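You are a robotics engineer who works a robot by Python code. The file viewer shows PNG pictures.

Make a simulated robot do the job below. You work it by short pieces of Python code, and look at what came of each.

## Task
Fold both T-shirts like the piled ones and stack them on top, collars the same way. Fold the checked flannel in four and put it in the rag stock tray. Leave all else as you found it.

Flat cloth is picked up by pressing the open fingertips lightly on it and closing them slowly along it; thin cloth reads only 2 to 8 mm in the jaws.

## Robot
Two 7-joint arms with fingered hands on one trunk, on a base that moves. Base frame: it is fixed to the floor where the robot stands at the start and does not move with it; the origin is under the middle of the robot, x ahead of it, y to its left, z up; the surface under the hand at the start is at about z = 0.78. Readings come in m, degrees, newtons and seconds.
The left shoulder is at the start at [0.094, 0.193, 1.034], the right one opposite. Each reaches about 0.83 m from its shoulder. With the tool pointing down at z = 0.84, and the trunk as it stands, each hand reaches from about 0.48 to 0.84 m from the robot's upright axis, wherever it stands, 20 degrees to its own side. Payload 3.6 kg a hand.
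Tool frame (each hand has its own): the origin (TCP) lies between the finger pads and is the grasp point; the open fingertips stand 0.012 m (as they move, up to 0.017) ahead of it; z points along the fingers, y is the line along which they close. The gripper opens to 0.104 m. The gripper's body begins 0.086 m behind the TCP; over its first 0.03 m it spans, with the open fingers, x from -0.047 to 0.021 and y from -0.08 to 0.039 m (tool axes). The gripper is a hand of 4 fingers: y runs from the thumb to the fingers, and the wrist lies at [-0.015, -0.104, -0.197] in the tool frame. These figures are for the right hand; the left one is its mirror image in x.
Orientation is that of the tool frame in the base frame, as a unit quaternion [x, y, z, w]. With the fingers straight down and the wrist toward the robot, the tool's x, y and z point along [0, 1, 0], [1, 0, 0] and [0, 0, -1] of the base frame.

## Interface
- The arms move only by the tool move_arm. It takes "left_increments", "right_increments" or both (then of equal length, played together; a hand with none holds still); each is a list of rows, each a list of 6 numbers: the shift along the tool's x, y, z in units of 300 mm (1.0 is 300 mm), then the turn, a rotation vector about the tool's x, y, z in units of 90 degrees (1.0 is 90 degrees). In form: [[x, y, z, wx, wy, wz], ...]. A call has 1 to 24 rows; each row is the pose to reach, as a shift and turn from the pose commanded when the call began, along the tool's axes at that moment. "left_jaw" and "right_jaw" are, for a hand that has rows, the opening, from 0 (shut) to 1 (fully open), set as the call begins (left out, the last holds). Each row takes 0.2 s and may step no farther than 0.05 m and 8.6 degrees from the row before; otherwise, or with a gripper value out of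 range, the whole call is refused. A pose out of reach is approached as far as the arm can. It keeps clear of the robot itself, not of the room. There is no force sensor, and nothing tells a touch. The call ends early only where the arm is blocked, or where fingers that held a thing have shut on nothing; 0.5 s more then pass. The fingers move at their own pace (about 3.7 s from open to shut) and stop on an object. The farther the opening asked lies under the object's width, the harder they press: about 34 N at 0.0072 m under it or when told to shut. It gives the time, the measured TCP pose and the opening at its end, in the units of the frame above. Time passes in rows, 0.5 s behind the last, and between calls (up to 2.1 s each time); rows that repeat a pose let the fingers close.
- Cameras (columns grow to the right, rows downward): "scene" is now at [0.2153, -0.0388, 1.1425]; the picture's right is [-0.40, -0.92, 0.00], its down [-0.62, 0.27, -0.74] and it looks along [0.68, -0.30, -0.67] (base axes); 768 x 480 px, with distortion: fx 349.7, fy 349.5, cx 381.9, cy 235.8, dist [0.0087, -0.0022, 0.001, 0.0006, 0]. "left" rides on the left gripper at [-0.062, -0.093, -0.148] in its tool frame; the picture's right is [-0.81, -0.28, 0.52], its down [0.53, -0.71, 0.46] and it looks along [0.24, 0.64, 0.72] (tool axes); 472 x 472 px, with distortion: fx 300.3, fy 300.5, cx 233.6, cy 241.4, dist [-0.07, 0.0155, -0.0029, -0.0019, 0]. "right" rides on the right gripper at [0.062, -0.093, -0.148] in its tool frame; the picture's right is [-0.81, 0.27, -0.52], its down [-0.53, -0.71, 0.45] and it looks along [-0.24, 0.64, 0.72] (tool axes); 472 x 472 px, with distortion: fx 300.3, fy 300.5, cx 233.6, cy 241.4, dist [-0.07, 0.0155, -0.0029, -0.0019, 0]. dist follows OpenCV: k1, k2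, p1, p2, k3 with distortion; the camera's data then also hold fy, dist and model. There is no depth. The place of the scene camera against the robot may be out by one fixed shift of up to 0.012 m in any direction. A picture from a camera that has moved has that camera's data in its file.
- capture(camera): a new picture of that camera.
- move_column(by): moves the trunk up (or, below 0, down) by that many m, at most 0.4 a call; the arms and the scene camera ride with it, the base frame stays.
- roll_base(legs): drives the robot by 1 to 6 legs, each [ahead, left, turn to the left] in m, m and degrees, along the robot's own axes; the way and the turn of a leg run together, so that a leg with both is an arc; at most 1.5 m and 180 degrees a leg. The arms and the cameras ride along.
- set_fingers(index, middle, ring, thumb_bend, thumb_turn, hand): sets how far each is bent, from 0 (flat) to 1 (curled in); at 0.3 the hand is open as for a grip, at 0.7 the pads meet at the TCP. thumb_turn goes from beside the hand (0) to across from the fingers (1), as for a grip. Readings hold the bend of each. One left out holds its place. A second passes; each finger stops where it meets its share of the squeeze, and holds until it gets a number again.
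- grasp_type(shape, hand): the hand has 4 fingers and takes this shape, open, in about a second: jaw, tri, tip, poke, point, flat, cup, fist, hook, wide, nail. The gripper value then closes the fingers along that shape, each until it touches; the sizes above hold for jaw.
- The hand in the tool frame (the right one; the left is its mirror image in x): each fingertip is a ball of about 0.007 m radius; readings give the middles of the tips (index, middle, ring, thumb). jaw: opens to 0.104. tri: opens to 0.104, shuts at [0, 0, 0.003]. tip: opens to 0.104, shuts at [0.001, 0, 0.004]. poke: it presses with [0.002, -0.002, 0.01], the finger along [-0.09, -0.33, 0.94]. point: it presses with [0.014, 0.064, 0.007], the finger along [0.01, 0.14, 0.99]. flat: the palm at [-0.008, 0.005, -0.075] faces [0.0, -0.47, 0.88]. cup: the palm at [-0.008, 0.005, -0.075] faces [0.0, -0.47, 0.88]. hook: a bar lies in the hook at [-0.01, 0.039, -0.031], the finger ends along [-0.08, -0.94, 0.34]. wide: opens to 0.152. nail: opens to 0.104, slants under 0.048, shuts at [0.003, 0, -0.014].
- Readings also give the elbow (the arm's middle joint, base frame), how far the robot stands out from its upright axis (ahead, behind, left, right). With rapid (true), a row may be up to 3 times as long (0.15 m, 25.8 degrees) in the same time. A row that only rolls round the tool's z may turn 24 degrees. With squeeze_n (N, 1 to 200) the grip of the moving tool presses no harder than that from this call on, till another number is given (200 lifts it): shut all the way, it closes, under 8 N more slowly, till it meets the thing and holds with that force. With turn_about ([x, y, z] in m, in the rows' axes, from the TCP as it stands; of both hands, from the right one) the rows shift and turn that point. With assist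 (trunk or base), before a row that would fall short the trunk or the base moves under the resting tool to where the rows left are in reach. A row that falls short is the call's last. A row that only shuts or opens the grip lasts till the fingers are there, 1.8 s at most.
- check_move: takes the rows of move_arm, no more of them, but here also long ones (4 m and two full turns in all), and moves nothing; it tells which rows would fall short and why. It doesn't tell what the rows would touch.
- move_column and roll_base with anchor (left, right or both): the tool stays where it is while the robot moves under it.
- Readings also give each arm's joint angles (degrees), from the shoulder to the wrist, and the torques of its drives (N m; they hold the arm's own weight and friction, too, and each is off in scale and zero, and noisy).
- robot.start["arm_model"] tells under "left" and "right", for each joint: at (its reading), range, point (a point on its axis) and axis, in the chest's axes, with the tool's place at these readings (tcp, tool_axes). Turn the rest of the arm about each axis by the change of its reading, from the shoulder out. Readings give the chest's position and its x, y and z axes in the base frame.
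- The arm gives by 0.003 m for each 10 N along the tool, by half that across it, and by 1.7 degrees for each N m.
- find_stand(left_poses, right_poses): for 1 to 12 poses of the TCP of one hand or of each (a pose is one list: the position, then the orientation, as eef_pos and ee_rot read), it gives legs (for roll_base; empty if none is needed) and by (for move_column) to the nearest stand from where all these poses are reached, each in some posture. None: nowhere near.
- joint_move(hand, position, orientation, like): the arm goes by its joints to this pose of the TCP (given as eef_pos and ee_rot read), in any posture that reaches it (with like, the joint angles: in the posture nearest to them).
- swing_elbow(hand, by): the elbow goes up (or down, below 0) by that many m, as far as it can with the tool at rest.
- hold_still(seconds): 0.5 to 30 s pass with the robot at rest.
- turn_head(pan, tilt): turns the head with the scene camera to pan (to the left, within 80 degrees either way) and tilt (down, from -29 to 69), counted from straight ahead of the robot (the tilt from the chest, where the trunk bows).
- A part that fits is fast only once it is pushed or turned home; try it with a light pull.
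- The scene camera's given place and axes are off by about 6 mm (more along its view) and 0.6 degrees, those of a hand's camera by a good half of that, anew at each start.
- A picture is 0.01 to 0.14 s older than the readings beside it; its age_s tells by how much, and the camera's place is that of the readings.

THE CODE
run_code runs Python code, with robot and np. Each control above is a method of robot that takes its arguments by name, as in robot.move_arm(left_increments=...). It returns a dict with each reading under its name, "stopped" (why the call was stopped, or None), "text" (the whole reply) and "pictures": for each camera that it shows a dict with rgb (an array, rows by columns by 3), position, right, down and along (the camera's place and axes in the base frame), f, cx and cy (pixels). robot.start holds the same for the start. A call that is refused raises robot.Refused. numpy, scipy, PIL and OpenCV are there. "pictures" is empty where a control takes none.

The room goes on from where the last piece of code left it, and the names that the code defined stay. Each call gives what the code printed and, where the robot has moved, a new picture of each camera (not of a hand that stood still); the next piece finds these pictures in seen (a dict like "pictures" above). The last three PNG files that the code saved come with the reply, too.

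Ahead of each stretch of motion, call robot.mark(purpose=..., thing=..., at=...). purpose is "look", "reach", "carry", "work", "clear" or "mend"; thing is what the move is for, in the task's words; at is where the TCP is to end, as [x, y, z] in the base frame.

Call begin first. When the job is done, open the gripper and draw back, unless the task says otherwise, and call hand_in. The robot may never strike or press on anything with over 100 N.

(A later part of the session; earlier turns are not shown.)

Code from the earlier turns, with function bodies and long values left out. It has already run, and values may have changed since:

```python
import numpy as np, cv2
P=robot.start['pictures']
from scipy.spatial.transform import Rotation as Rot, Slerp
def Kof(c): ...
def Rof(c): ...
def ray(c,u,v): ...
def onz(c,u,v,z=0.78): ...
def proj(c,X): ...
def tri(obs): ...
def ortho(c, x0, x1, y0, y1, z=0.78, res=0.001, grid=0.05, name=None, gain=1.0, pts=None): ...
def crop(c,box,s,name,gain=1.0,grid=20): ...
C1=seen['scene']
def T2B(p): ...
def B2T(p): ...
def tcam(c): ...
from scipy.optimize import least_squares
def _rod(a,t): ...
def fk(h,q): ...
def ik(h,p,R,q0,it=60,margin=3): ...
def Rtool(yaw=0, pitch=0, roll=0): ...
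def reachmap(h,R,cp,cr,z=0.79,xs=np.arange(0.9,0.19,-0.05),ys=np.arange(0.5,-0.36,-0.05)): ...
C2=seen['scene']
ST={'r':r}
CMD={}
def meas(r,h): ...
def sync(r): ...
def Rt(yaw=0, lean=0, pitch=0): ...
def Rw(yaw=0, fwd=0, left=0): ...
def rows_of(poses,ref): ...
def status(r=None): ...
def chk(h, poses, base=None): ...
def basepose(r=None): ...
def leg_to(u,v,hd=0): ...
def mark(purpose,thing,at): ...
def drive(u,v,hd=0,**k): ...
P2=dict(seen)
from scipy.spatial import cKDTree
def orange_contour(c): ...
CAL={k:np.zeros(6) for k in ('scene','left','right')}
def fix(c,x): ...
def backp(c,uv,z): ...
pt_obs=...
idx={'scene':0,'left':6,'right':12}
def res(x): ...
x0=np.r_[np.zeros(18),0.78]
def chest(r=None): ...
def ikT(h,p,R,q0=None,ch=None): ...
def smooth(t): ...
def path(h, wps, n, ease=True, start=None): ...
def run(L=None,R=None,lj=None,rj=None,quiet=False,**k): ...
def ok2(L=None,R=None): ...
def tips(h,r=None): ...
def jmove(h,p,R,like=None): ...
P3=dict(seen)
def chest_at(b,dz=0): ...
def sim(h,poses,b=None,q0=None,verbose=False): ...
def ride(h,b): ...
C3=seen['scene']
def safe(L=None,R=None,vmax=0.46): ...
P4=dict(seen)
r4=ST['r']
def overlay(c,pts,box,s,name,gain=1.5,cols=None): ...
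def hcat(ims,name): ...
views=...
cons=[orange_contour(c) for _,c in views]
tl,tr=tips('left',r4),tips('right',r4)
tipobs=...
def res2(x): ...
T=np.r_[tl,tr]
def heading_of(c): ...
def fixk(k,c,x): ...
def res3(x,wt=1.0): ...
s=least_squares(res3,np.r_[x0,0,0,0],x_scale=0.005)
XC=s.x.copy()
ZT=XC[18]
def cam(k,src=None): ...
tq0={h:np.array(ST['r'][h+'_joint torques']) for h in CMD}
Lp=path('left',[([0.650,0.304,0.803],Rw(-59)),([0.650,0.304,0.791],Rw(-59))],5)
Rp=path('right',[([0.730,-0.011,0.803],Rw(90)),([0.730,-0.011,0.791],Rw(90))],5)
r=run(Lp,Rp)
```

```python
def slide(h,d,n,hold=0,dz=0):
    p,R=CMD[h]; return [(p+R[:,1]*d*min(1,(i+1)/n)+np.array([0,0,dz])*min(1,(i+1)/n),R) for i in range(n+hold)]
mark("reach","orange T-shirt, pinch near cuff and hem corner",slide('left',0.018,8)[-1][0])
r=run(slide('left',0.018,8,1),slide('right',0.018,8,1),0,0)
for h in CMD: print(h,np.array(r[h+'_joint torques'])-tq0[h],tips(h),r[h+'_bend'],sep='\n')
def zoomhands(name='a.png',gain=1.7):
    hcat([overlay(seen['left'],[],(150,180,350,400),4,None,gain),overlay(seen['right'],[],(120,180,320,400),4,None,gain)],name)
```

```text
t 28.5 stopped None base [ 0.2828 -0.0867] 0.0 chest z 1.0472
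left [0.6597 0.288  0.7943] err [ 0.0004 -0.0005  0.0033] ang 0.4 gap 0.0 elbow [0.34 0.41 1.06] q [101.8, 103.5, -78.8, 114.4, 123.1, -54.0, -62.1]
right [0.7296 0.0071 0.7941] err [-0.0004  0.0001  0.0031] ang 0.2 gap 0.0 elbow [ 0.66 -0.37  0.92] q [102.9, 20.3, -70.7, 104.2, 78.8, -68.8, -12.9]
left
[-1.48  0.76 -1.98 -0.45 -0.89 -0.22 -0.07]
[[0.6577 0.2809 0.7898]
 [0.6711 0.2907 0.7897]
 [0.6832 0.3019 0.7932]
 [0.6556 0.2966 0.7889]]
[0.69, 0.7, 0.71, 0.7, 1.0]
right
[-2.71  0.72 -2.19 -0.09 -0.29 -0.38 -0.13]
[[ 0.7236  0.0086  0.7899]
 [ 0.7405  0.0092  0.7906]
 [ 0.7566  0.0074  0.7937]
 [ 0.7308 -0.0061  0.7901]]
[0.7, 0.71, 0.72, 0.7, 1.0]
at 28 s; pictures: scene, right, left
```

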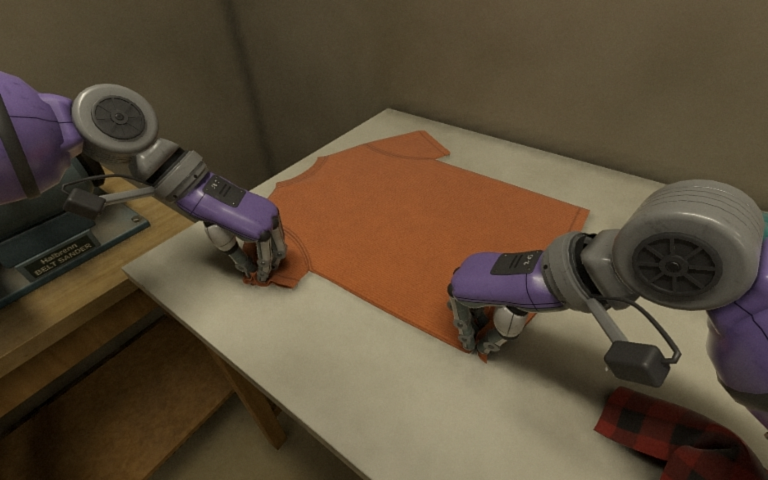

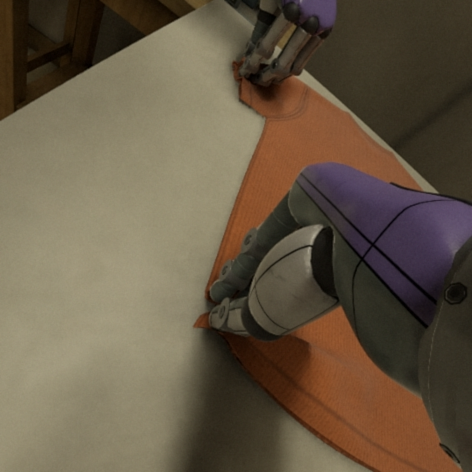

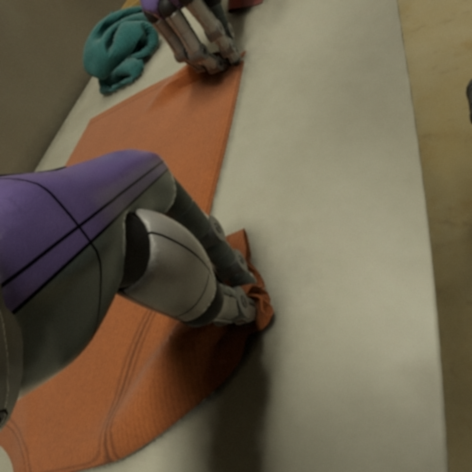

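```python
zoomhands()
def top(name='b.png',box=(0.55,1.25,-0.15,0.5),res=0.0008,k='scene',dz=0.004,**kw): return ortho(cam(k),*box,z=ZT+dz,res=res,name=name,gain=1.4,**kw)
top()
hcat([overlay(seen['scene'],[],b,6,None,1.7) for b in ((200,210,330,310),(430,290,560,390))],'c.png')
```

```text
at 28 s; pictures: a.png, b.png, c.png
```

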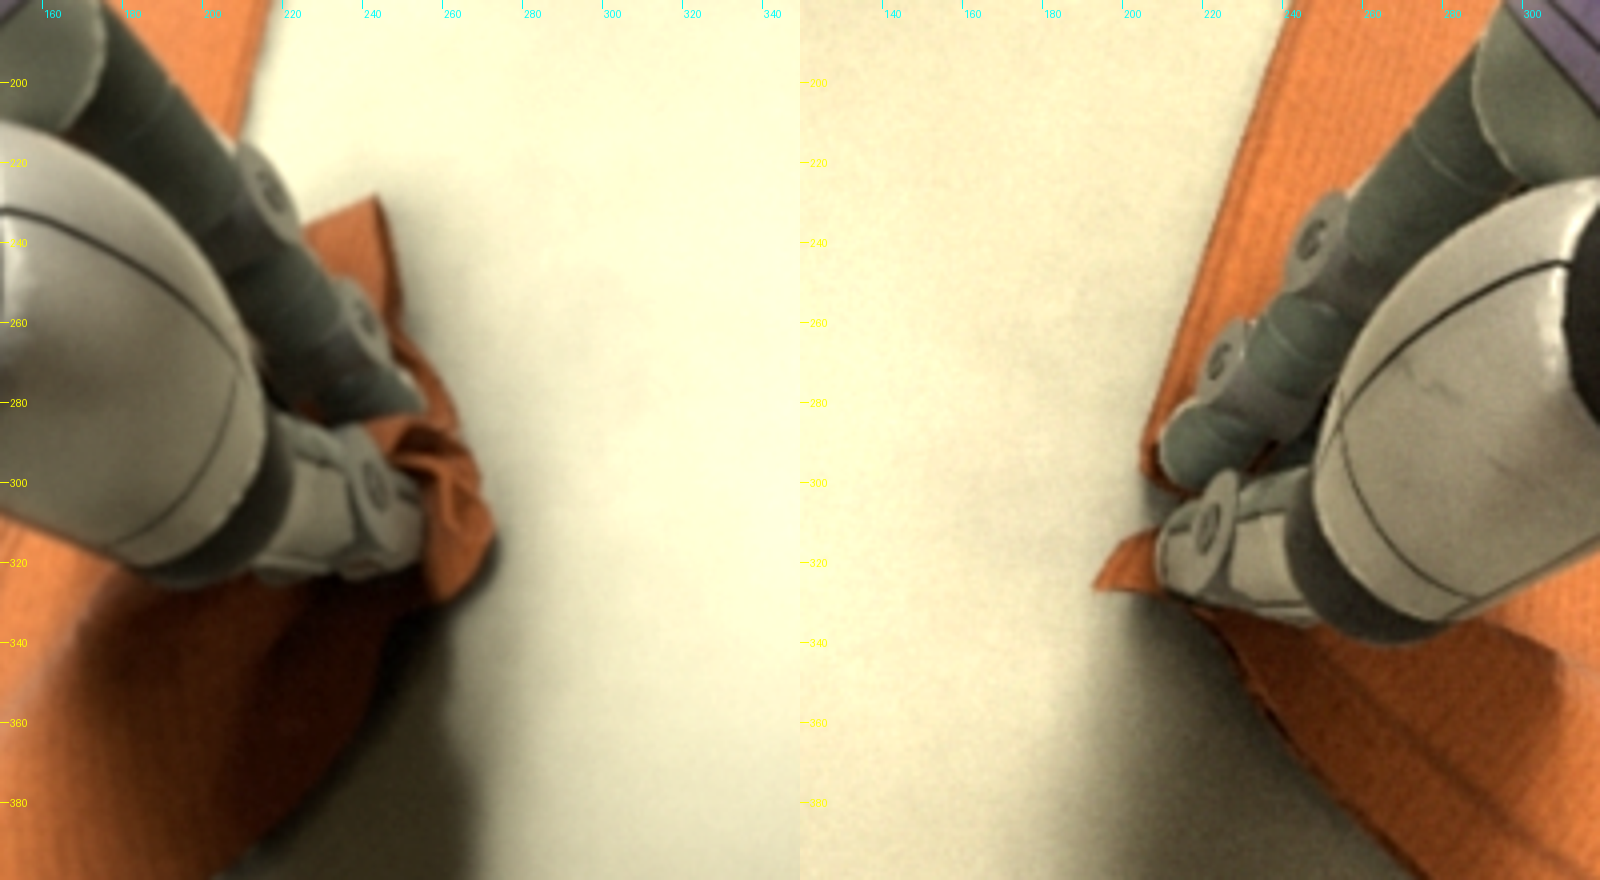

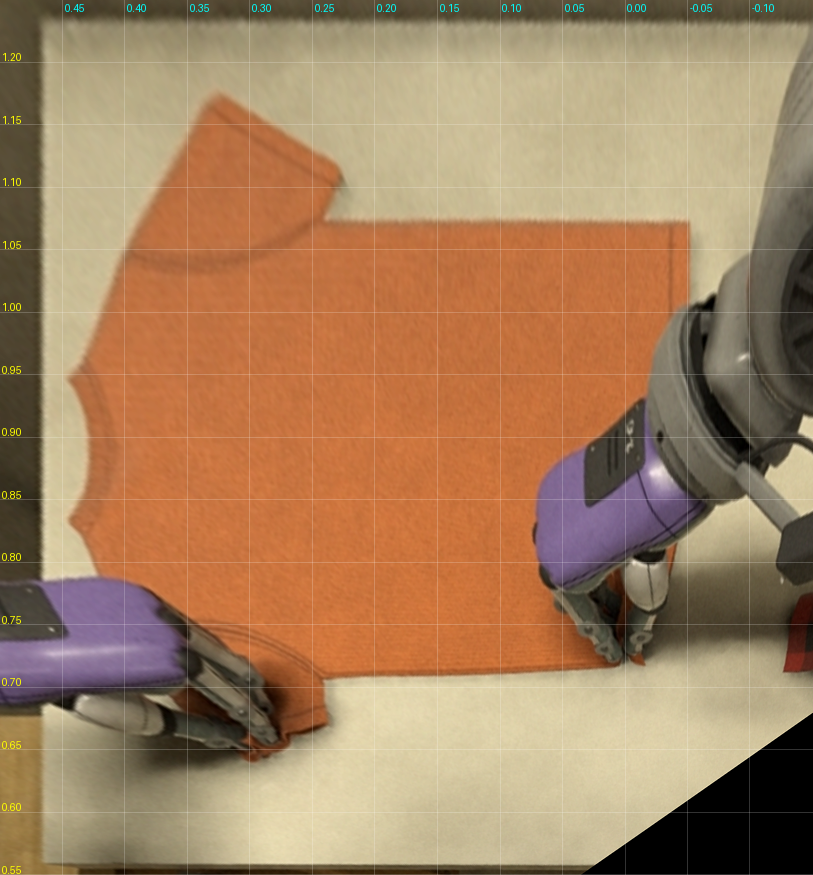

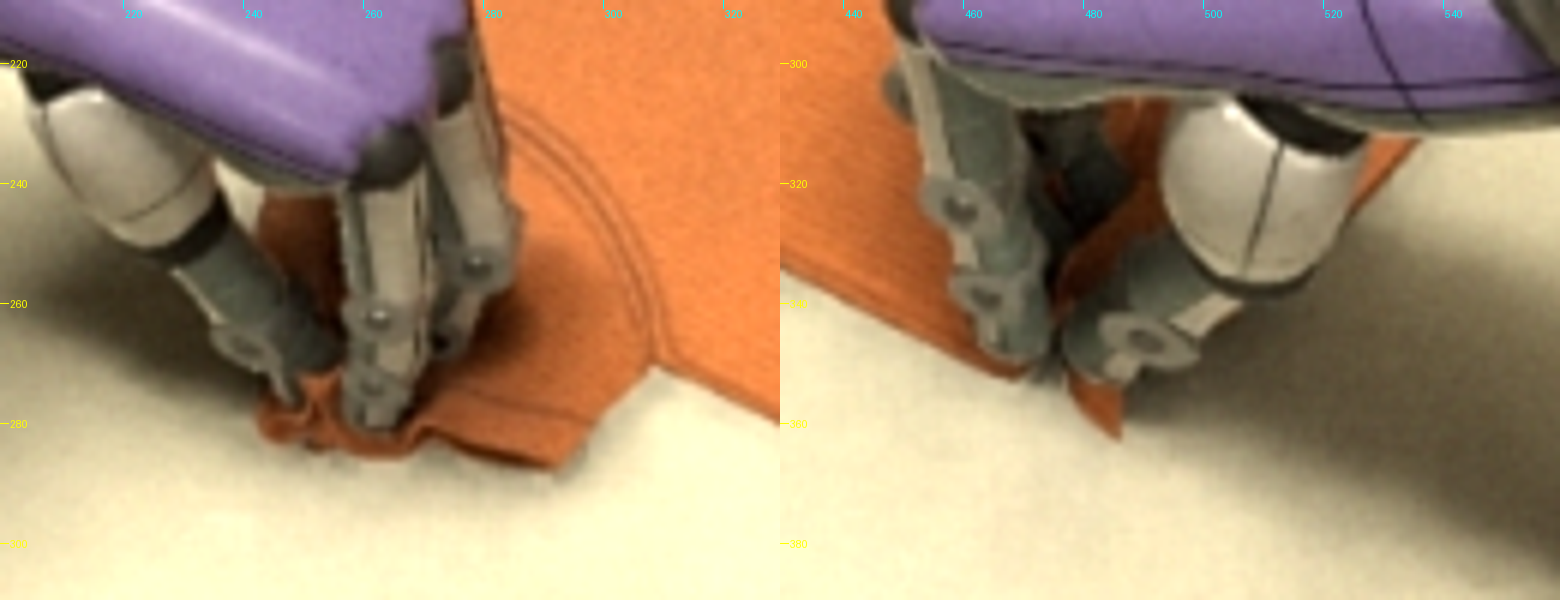

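```python
def arc(h,uf,a0,a1,n,Rend=None,k=0.9,z0=0.795,v1=None,rad=None,ease=True):
    # half ellipse about the fold line u=uf
    p,R=CMD[h]; sgn=np.sign(rad); out=[]; sl=Slerp([0,1],Rot.from_matrix([R,R if Rend is None else Rend]))
    for i in range(1,n+1):
        t=i/n; t=0.4*t+0.6*smooth(t) if ease else t; a=np.radians(a0+(a1-a0)*t)
        out.append((np.array([uf-rad*np.cos(a),p[1]+(0 if v1 is None else (v1-p[1])*t),z0+k*abs(rad)*np.sin(a)]),sl(t).as_matrix()))
    return out
Lp=arc('left',0.79,0,55,7,rad=0.13,v1=0.296,Rend=Rw(-65)); Rp=arc('right',0.79,0,55,7,rad=0.06)
mark("work","orange T-shirt, fold the near side in",Lp[-1][0])
if safe(Lp,Rp): r=run(Lp,Rp)
```

```text
t 30.4 stopped None base [ 0.2828 -0.0867] 0.0 chest z 1.0472
left [0.7159 0.2954 0.8912] err [ 0.0004 -0.0006  0.0004] ang 0.4 gap 0.0 elbow [0.4  0.42 1.04] q [107.6, 90.8, -62.1, 100.2, 122.3, -78.2, -56.0]
right [0.756  0.0071 0.8392] err [ 0.0004  0.0001 -0.    ] ang 0.1 gap 0.0 elbow [ 0.67 -0.36  0.96] q [108.6, 18.4, -67.9, 98.5, 85.1, -72.3, -15.5]
at 30 s; pictures: scene, right, left
```

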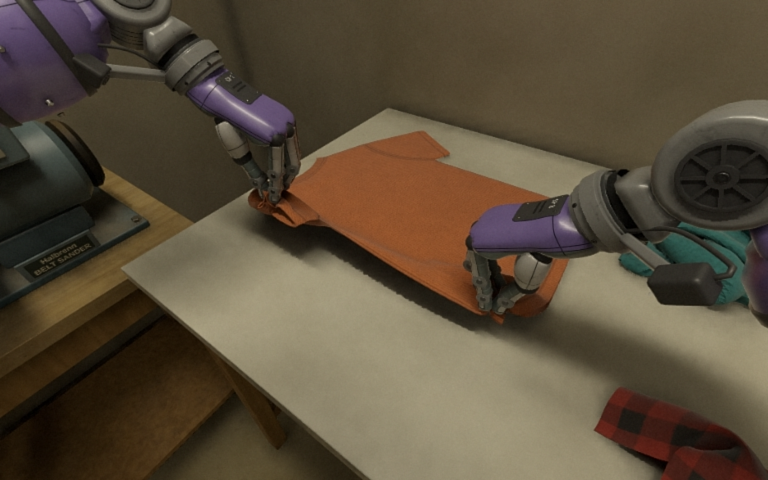

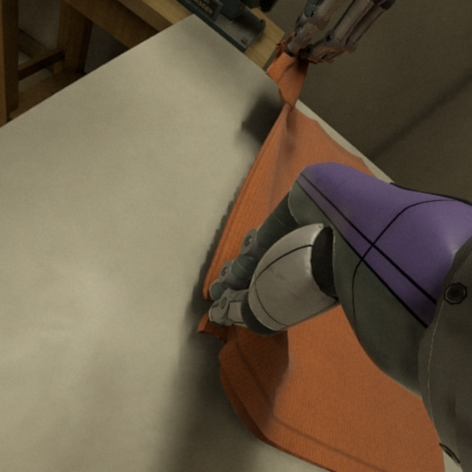

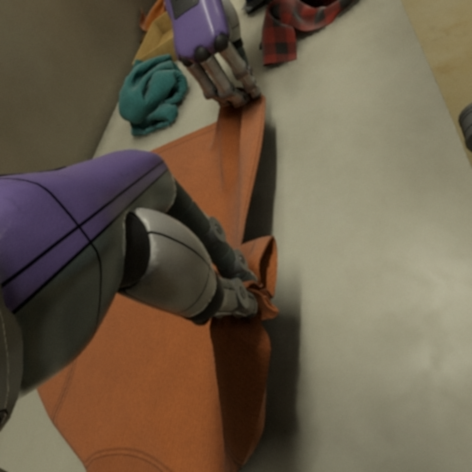

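```python
Lp=arc('left',0.79,55,100,6,rad=0.13,v1=0.298,Rend=Rw(-72,-15),k=1.0); Rp=arc('right',0.79,55,100,6,rad=0.06,Rend=Rw(90,-15),k=1.1)
mark("work","orange T-shirt, fold the near side in",Lp[-1][0])
if safe(Lp,Rp): r=run(Lp,Rp)
Lq=arc('left',0.79,100,170,10,rad=0.13,v1=0.30,Rend=Rw(-85,-45),k=1.0); Rq=arc('right',0.79,100,160,10,rad=0.06,Rend=Rw(90,-45),k=1.1)
for b in ((0.36,-0.07,0),(0.40,-0.06,0)):
    for h,Q in (('left',Lq),('right',Rq)):
        E,EL,q=sim(h,Q,b); print(b,h,E.max().round(4),EL[0].round(2),EL[-1].round(2),q[0].round(0),q[-1].round(0))
```

```text
t 32.2 stopped None base [ 0.2828 -0.0867] 0.0 chest z 1.0473
left [0.8129 0.2982 0.9231] err [0.0003 0.0002 0.0001] ang 0.2 gap 0.0 elbow [0.57 0.35 1.04] q [123.5, 55.9, -64.5, 52.7, 111.1, -109.1, -60.9]
right [0.7997 0.0071 0.8601] err [-0.0007  0.0001  0.0001] ang 0.3 gap 0.0 elbow [ 0.68 -0.31  0.97] q [112.1, 9.6, -63.7, 70.9, 99.5, -82.7, -27.6]
(0.36, -0.07, 0) left 0.0634 [0.59 0.41 1.03] [0.73 0.28 1.03] [ 117.   70.  -62.   78.  119. -104.  -50.] [ 129.   33. -137.   22.  161. -112.  -83.]
(0.36, -0.07, 0) right 0.0001 [ 0.75 -0.34  0.95] [ 0.75 -0.25  0.94] [108.  19. -63.  94.  99. -80. -14.] [107.   3. -63.  47. 114. -97. -31.]
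(0.4, -0.06, 0) left 0.0342 [0.59 0.43 1.03] [0.76 0.3  1.03] [ 115.   78.  -61.   91.  123. -101.  -46.] [ 130.   36. -137.   29.  161. -112.  -82.]
(0.4, -0.06, 0) right 0.0003 [ 0.78 -0.35  0.94] [ 0.78 -0.29  0.92] [106.  23. -63. 105.  98. -78.  -7.] [102.  12. -64.  67. 115. -91. -22.]
at 32 s; pictures: scene, right, left
```

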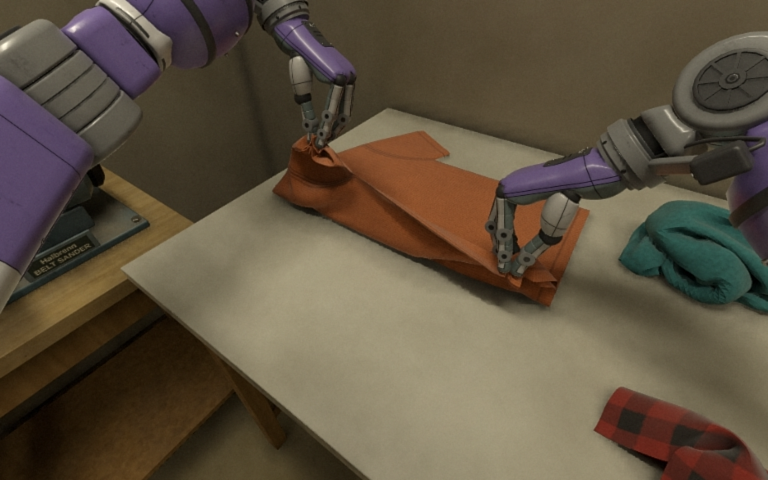

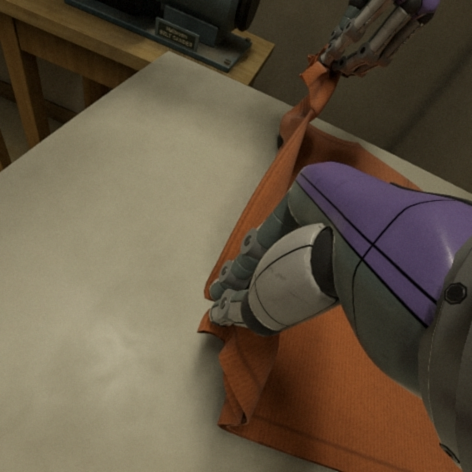

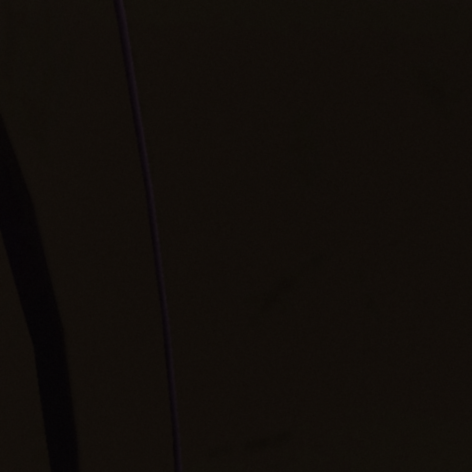

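```python
top('a.png')
crop(seen['scene'],(250,100,620,330),4,'b.png',1.6)
for b in ((0.40,-0.06,0),):
  for yaw in (-60,-75,-90):
    for fw in (-10,-20,-30):
        Lq=arc('left',0.79,100,170,10,rad=0.13,v1=0.30,Rend=Rw(yaw,fw),k=1.0)
        E,EL,q=sim('left',Lq,b); print(b,yaw,fw,E.max().round(4),EL[0].round(2),EL[-1].round(2),q[:,5].min().round(0),q[-1].round(0))
```

```text
(0.4, -0.06, 0) -60 -10 0.0003 [0.58 0.43 1.03] [0.63 0.41 1.  ] -98.0 [106.  69. -65.  80. 112. -80. -49.]
(0.4, -0.06, 0) -60 -20 0.0001 [0.58 0.43 1.03] [0.66 0.4  1.  ] -99.0 [110.  62. -67.  69. 111. -91. -47.]
(0.4, -0.06, 0) -60 -30 0.0002 [0.58 0.43 1.03] [0.69 0.37 1.  ] -102.0 [ 112.   54.  -69.   56.  110. -101.  -47.]
(0.4, -0.06, 0) -75 -10 0.0003 [0.58 0.43 1.03] [0.65 0.4  0.99] -99.0 [107.  64. -65.  71. 115. -91. -65.]
(0.4, -0.06, 0) -75 -20 0.0002 [0.58 0.43 1.03] [0.69 0.38 0.99] -102.0 [ 111.   56.  -67.   58.  113. -101.  -64.]
(0.4, -0.06, 0) -75 -30 0.0001 [0.58 0.43 1.03] [0.72 0.34 0.99] -111.0 [ 114.   47.  -69.   42.  111. -111.  -65.]
(0.4, -0.06, 0) -90 -10 0.0002 [0.58 0.43 1.03] [0.68 0.38 0.99] -102.0 [ 109.   57.  -65.   61.  115. -101.  -80.]
(0.4, -0.06, 0) -90 -20 0.0001 [0.58 0.43 1.03] [0.72 0.35 0.99] -111.0 [ 113.   49.  -67.   46.  113. -111.  -80.]
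(0.4, -0.06, 0) -90 -30 0.0038 [0.58 0.43 1.03] [0.76 0.3  1.03] -112.0 [ 130.   35. -135.   24.  161. -112.  -95.]
at 32 s; pictures: a.png, b.png
```

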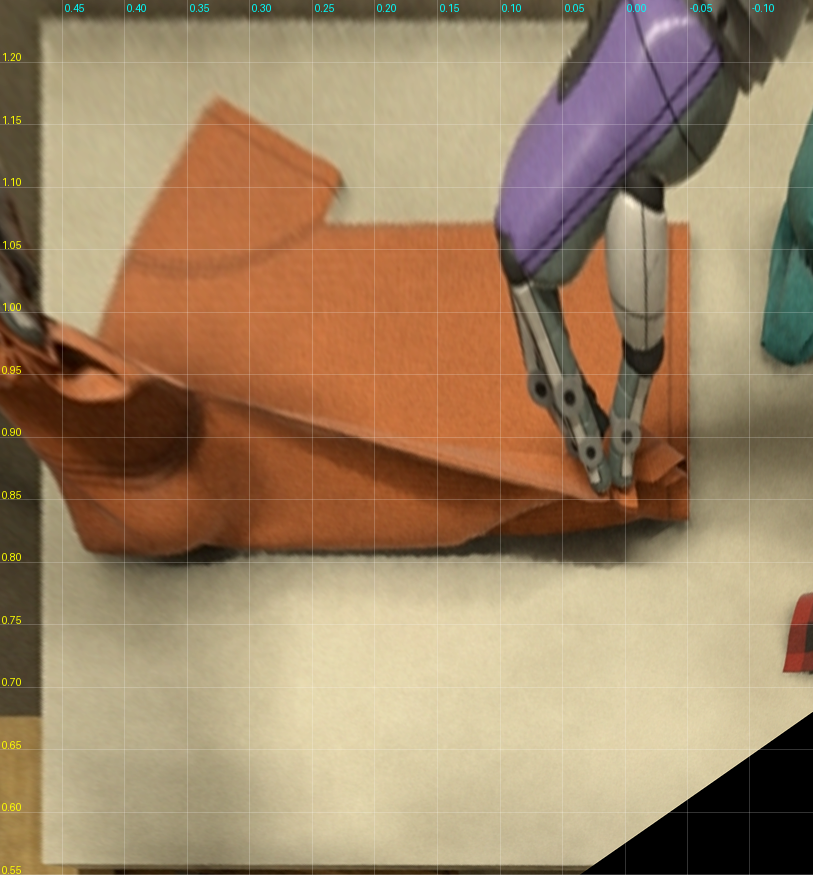

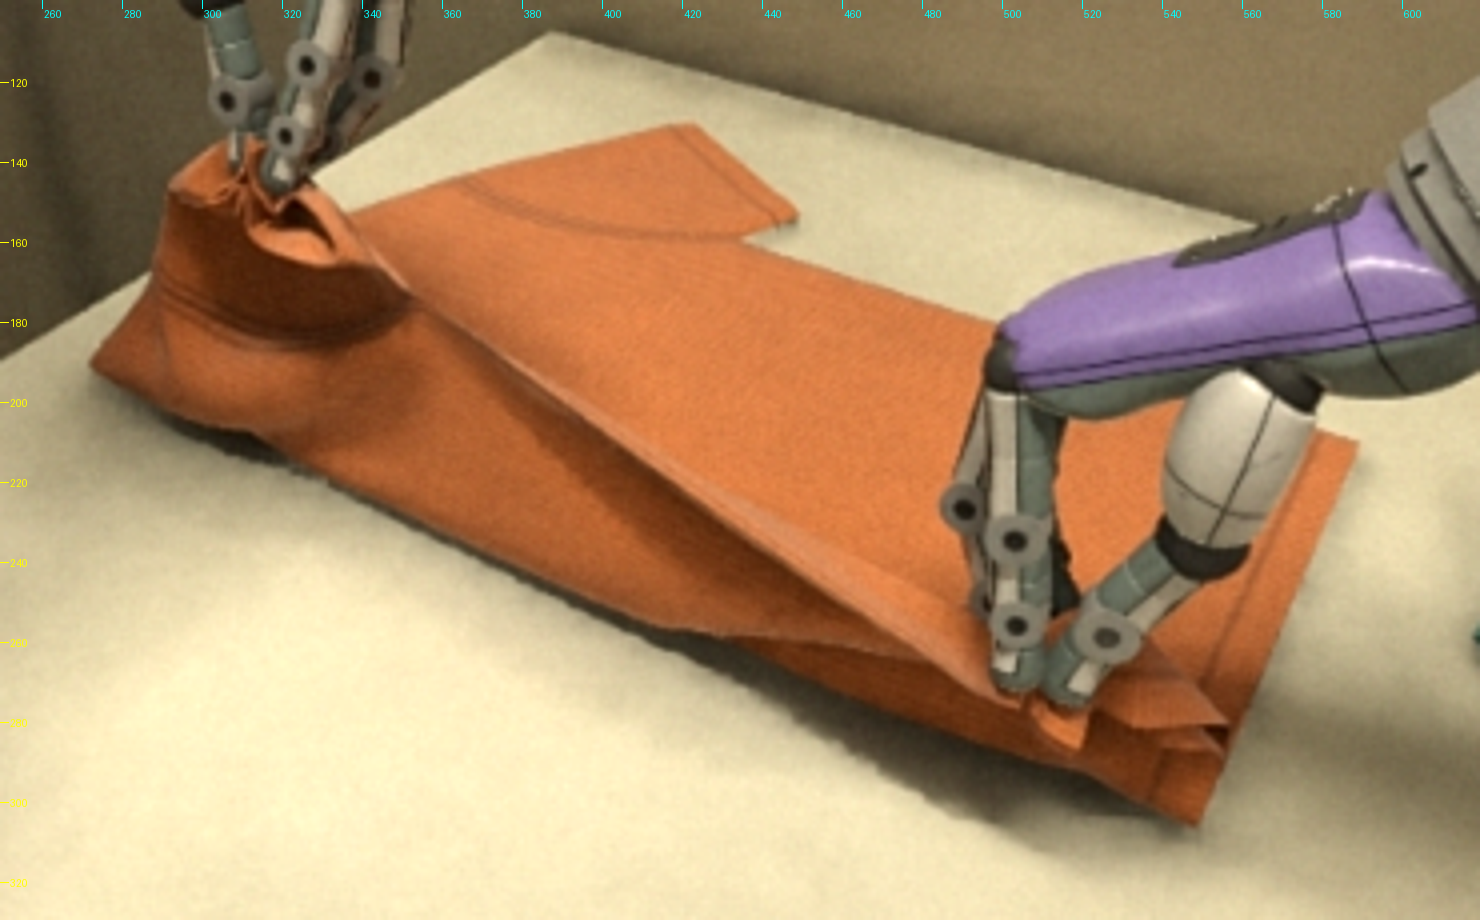

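```python
mark("work","orange T-shirt, fold the near side in",[0.91,0.30,0.82])
r=drive(0.405,-0.07,0,anchor='both')
if not r['stopped']:
    Lp=path('left',[([0.875,0.298,0.885],Rw(-70,-22)),([0.912,0.298,0.825],Rw(-68,-28))],9)
    Rp=path('right',[([0.818,0.007,0.852],Rw(90,-38)),([0.826,0.005,0.830],Rw(90,-55))],9)
    if safe(Lp,Rp): r=run(Lp,Rp)
```

```text
t 35.2 stopped None base [ 0.4084 -0.0705] -0.1 chest z 1.0472
left [0.8151 0.2982 0.9222] err [0. 0. 0.] ang 0.0 gap 0.0 elbow [0.57 0.43 1.03] q [112.2, 81.8, -59.2, 93.2, 124.0, -99.4, -47.9]
right [0.8033 0.0077 0.8597] err [0. 0. 0.] ang 0.0 gap 0.0 elbow [ 0.79 -0.36  0.95] q [106.4, 21.5, -64.6, 106.6, 96.0, -77.1, -4.9]
t 37.5 stopped None base [ 0.4081 -0.0705] -0.1 chest z 1.0473
left [0.9105 0.2973 0.8253] err [-0.0015 -0.0007  0.0003] ang 0.3 gap 0.0 elbow [0.69 0.36 0.99] q [109.7, 55.8, -63.8, 56.7, 110.4, -105.3, -54.9]
right [0.8251 0.0043 0.8308] err [-0.0009 -0.0007  0.0008] ang 0.1 gap 0.0 elbow [ 0.78 -0.3   0.91] q [99.1, 10.2, -62.1, 67.0, 119.3, -93.6, -15.3]
at 37 s; pictures: scene, right, left
```

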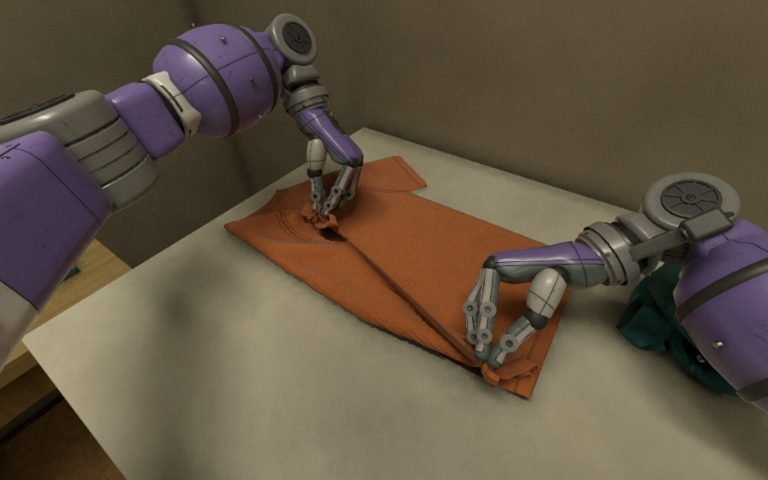

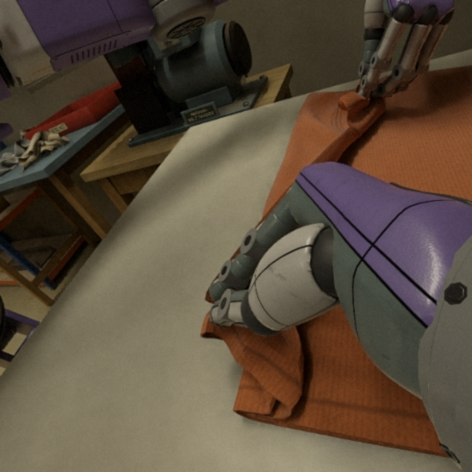

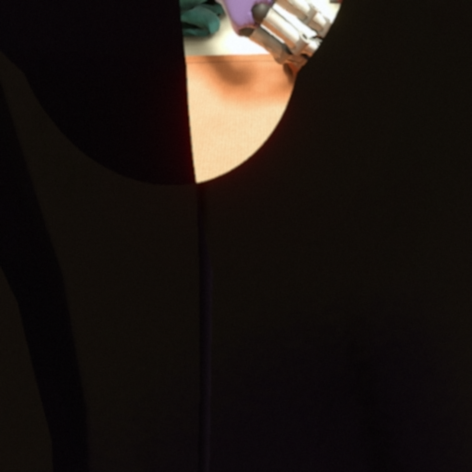

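```python
top('a.png')
crop(seen['scene'],(210,140,590,410),4,'b.png',1.6)
crop(seen['right'],(180,60,420,440),3,'c.png',1.7)
```

```text
at 37 s; pictures: a.png, b.png, c.png
```

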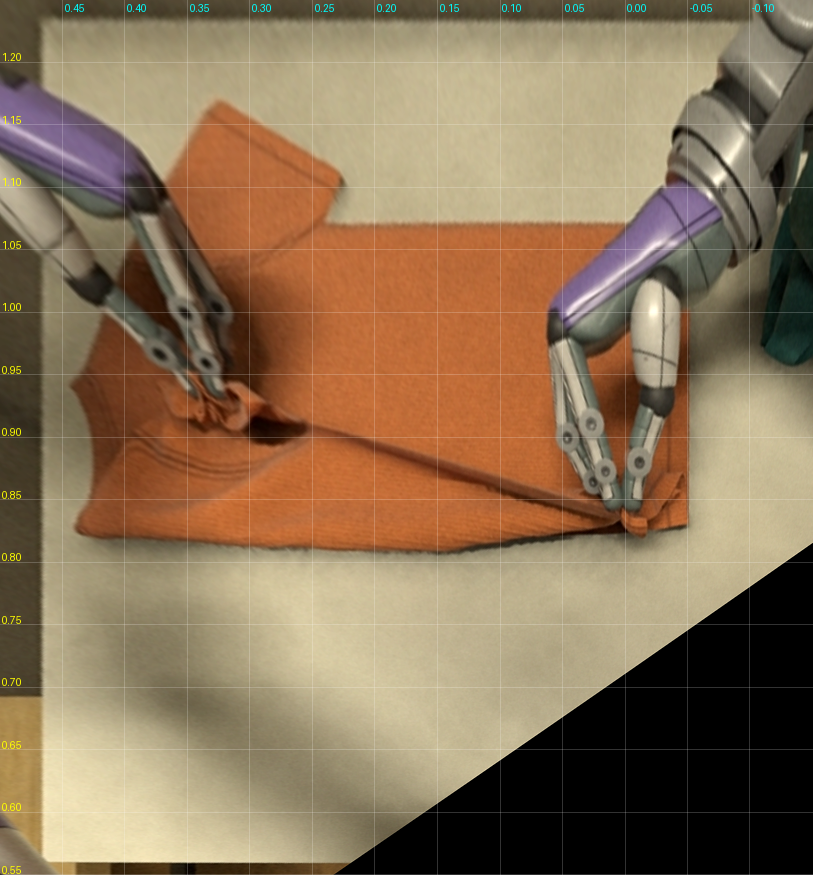

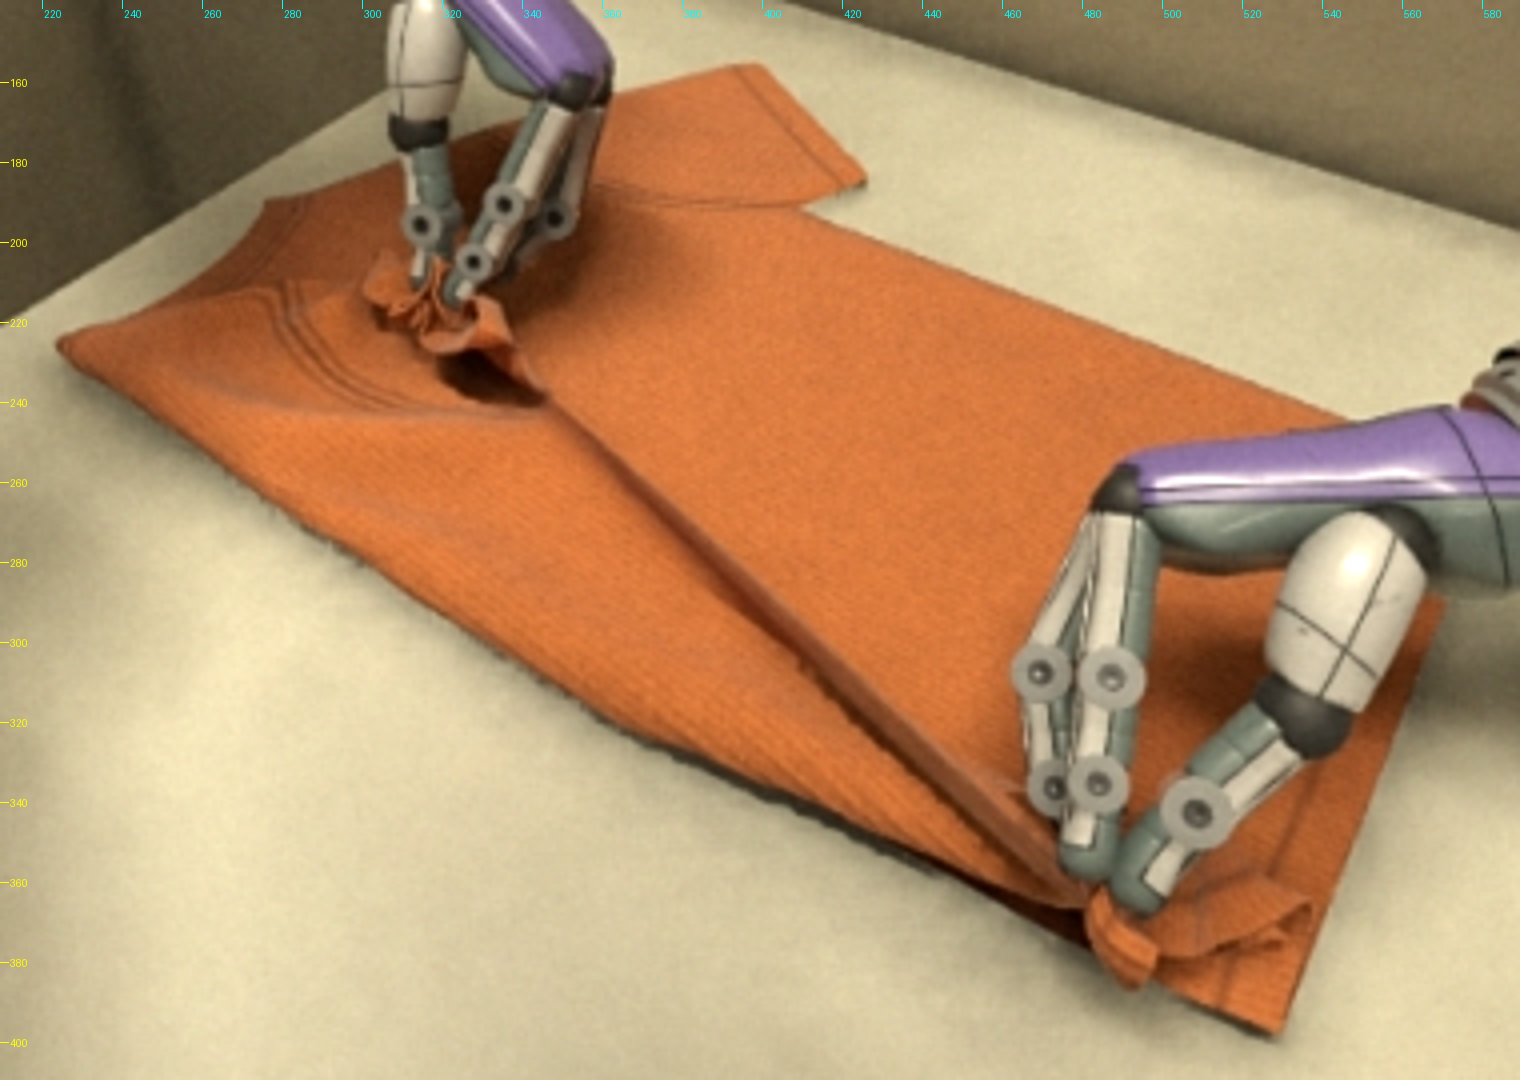

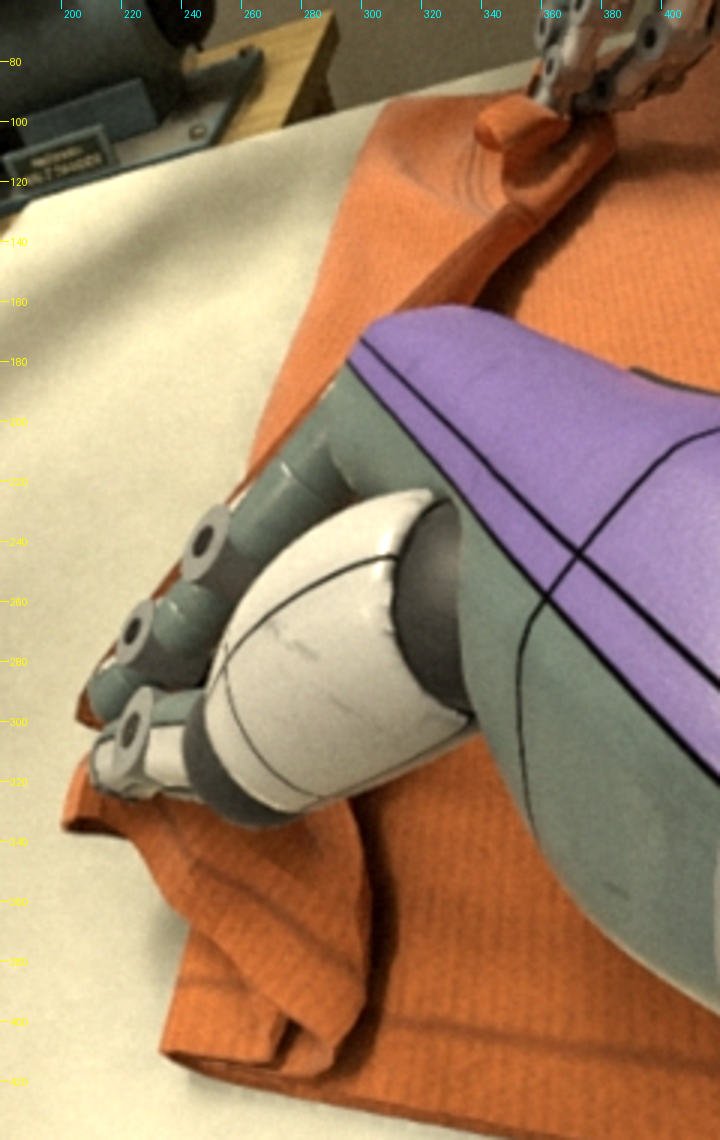

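```python
P5=dict(seen)
for yl in (-59,-70):
    Lp=path('left',[([0.86,0.298,0.885],Rw(-68,-18)),([0.77,0.296,0.905],Rw(-65,-3)),([0.69,0.292,0.86],Rw(yl,8)),([0.658,0.288,0.805],Rw(yl,5))],18)
    E,EL,q=sim('left',Lp); print(yl,E.max(),EL[::3].round(2),q[::3].round(0),q[-1].round(0),sep='\n'); print(ok2(L=Lp))
Rp=path('right',[([0.805,0.007,0.85],Rw(90,-35)),([0.775,0.007,0.85],Rw(90,-10)),([0.745,0.007,0.83],Rw(90,0)),([0.728,0.005,0.80],Rw(90,0))],18)
E,EL,q=sim('right',Rp); print(E.max(),EL[::3].round(2),q[-1].round(0),sep='\n'); print(ok2(R=Rp))
```

```text
-59
0.00017793800694641362
[[0.69 0.37 1.  ]
 [0.64 0.4  1.01]
 [0.56 0.43 1.03]
 [0.44 0.42 1.08]
 [0.34 0.39 1.09]
 [0.33 0.37 1.09]]
[[ 110.   57.  -63.   59.  111. -105.  -54.]
 [ 109.   67.  -60.   75.  115. -102.  -49.]
 [ 105.   84.  -57.   96.  121.  -91.  -48.]
 [ 104.  108.  -61.  117.  130.  -73.  -56.]
 [ 109.  127.  -77.  131.  132.  -57.  -69.]
 [ 109.  131.  -87.  134.  129.  -53.  -75.]]
[108. 131. -91. 135. 127. -50. -77.]
True
-70
0.00017395384864627242
[[0.69 0.37 1.  ]
 [0.64 0.4  1.01]
 [0.56 0.43 1.03]
 [0.44 0.43 1.07]
 [0.36 0.4  1.09]
 [0.34 0.39 1.09]]
[[ 110.   57.  -63.   59.  111. -105.  -54.]
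 [ 109.   67.  -60.   75.  115. -102.  -49.]
 [ 105.   84.  -57.   96.  121.  -91.  -48.]
 [ 104.  107.  -61.  117.  130.  -74.  -57.]
 [ 108.  124.  -76.  129.  133.  -63.  -77.]
 [ 108.  127.  -85.  132.  131.  -59.  -83.]]
[107. 127. -89. 132. 129. -57. -85.]
True
0.00026641177181530566
[[ 0.78 -0.3   0.91]
 [ 0.78 -0.32  0.91]
 [ 0.78 -0.34  0.92]
 [ 0.78 -0.35  0.93]
 [ 0.78 -0.37  0.94]
 [ 0.77 -0.37  0.93]]
[100.  26. -74. 132.  68. -72.  11.]
True
at 37 s; pictures: scene
```

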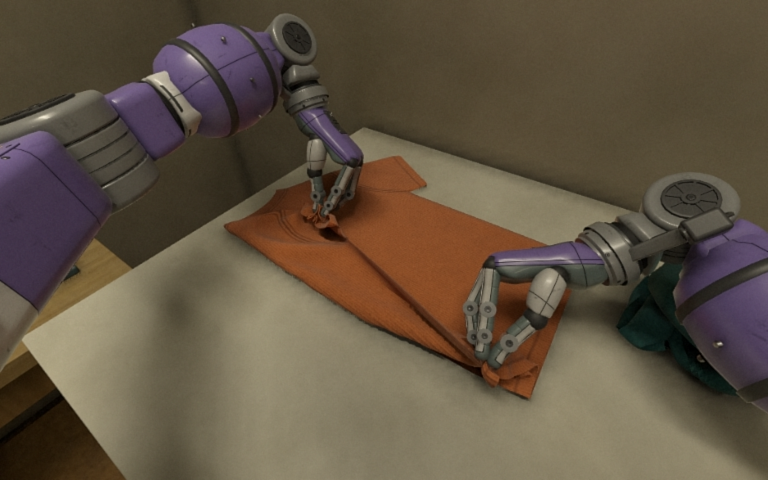

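```python
Lp=path('left',[([0.86,0.298,0.88],Rw(-68,-18)),([0.77,0.296,0.90],Rw(-65,-3)),([0.69,0.292,0.855],Rw(-62,8)),([0.655,0.29,0.81],Rw(-60,6)),([0.632,0.288,0.795],Rw(-59,0))],20)
Rp=path('right',[([0.805,0.007,0.85],Rw(90,-35)),([0.775,0.007,0.85],Rw(90,-10)),([0.745,0.007,0.83],Rw(90,0)),([0.725,0.006,0.805],Rw(90,0)),([0.70,0.005,0.795],Rw(90,0))],20)
mark("mend","orange T-shirt, lay the near side out again",Lp[-1][0])
if safe(Lp,Rp):
    r=run(Lp,Rp)
    if not r['stopped']:
        r=run(slide('left',-0.018,8,0,-0.002),slide('right',-0.018,8,0,-0.002),0.43,0.43)
```

```text
t 42.0 stopped None base [ 0.4081 -0.0705] -0.1 chest z 1.0473
left [0.6311 0.2874 0.7963] err [-0.0009 -0.0006  0.0013] ang 0.3 gap 0.0 elbow [0.32 0.37 1.1 ] q [107.4, 133.1, -92.6, 135.7, 125.4, -53.3, -75.0]
right [0.6995 0.0043 0.7953] err [-0.0005 -0.0007  0.0003] ang 0.2 gap 0.0 elbow [ 0.76 -0.37  0.91] q [99.0, 25.2, -76.1, 137.2, 63.9, -72.7, 16.0]
t 44.1 stopped None base [ 0.4081 -0.0705] -0.1 chest z 1.0473
left [0.6223 0.3033 0.7939] err [-0.0005 -0.0002  0.0009] ang 0.3 gap 0.0447 elbow [0.31 0.36 1.09] q [108.2, 134.4, -93.9, 132.8, 126.9, -55.7, -79.1]
right [ 0.6993 -0.0135  0.7937] err [-0.0007 -0.0005  0.0007] ang 0.3 gap 0.0444 elbow [ 0.76 -0.39  0.91] q [98.3, 29.2, -75.4, 139.4, 64.9, -71.9, 14.2]
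at 44 s; pictures: scene, right, left
```

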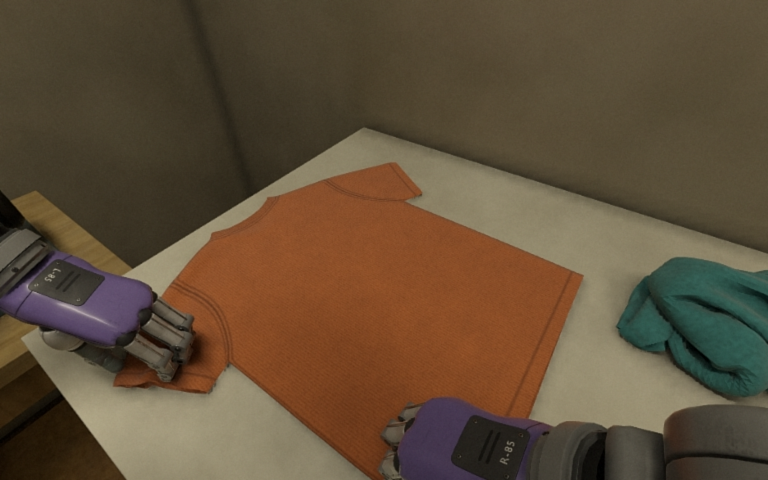

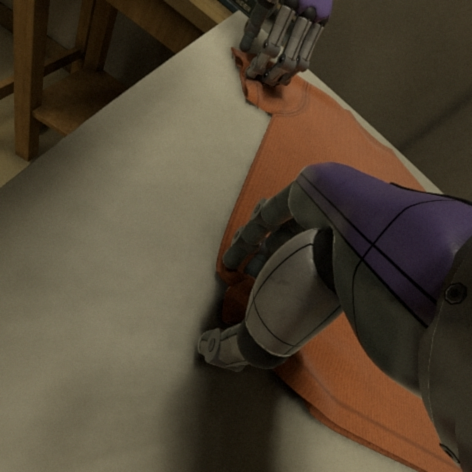

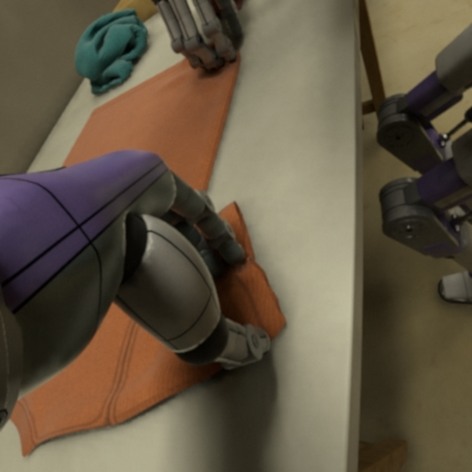

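```python
top('a.png')
zoomhands('b.png')
```

```text
at 44 s; pictures: a.png, b.png
```

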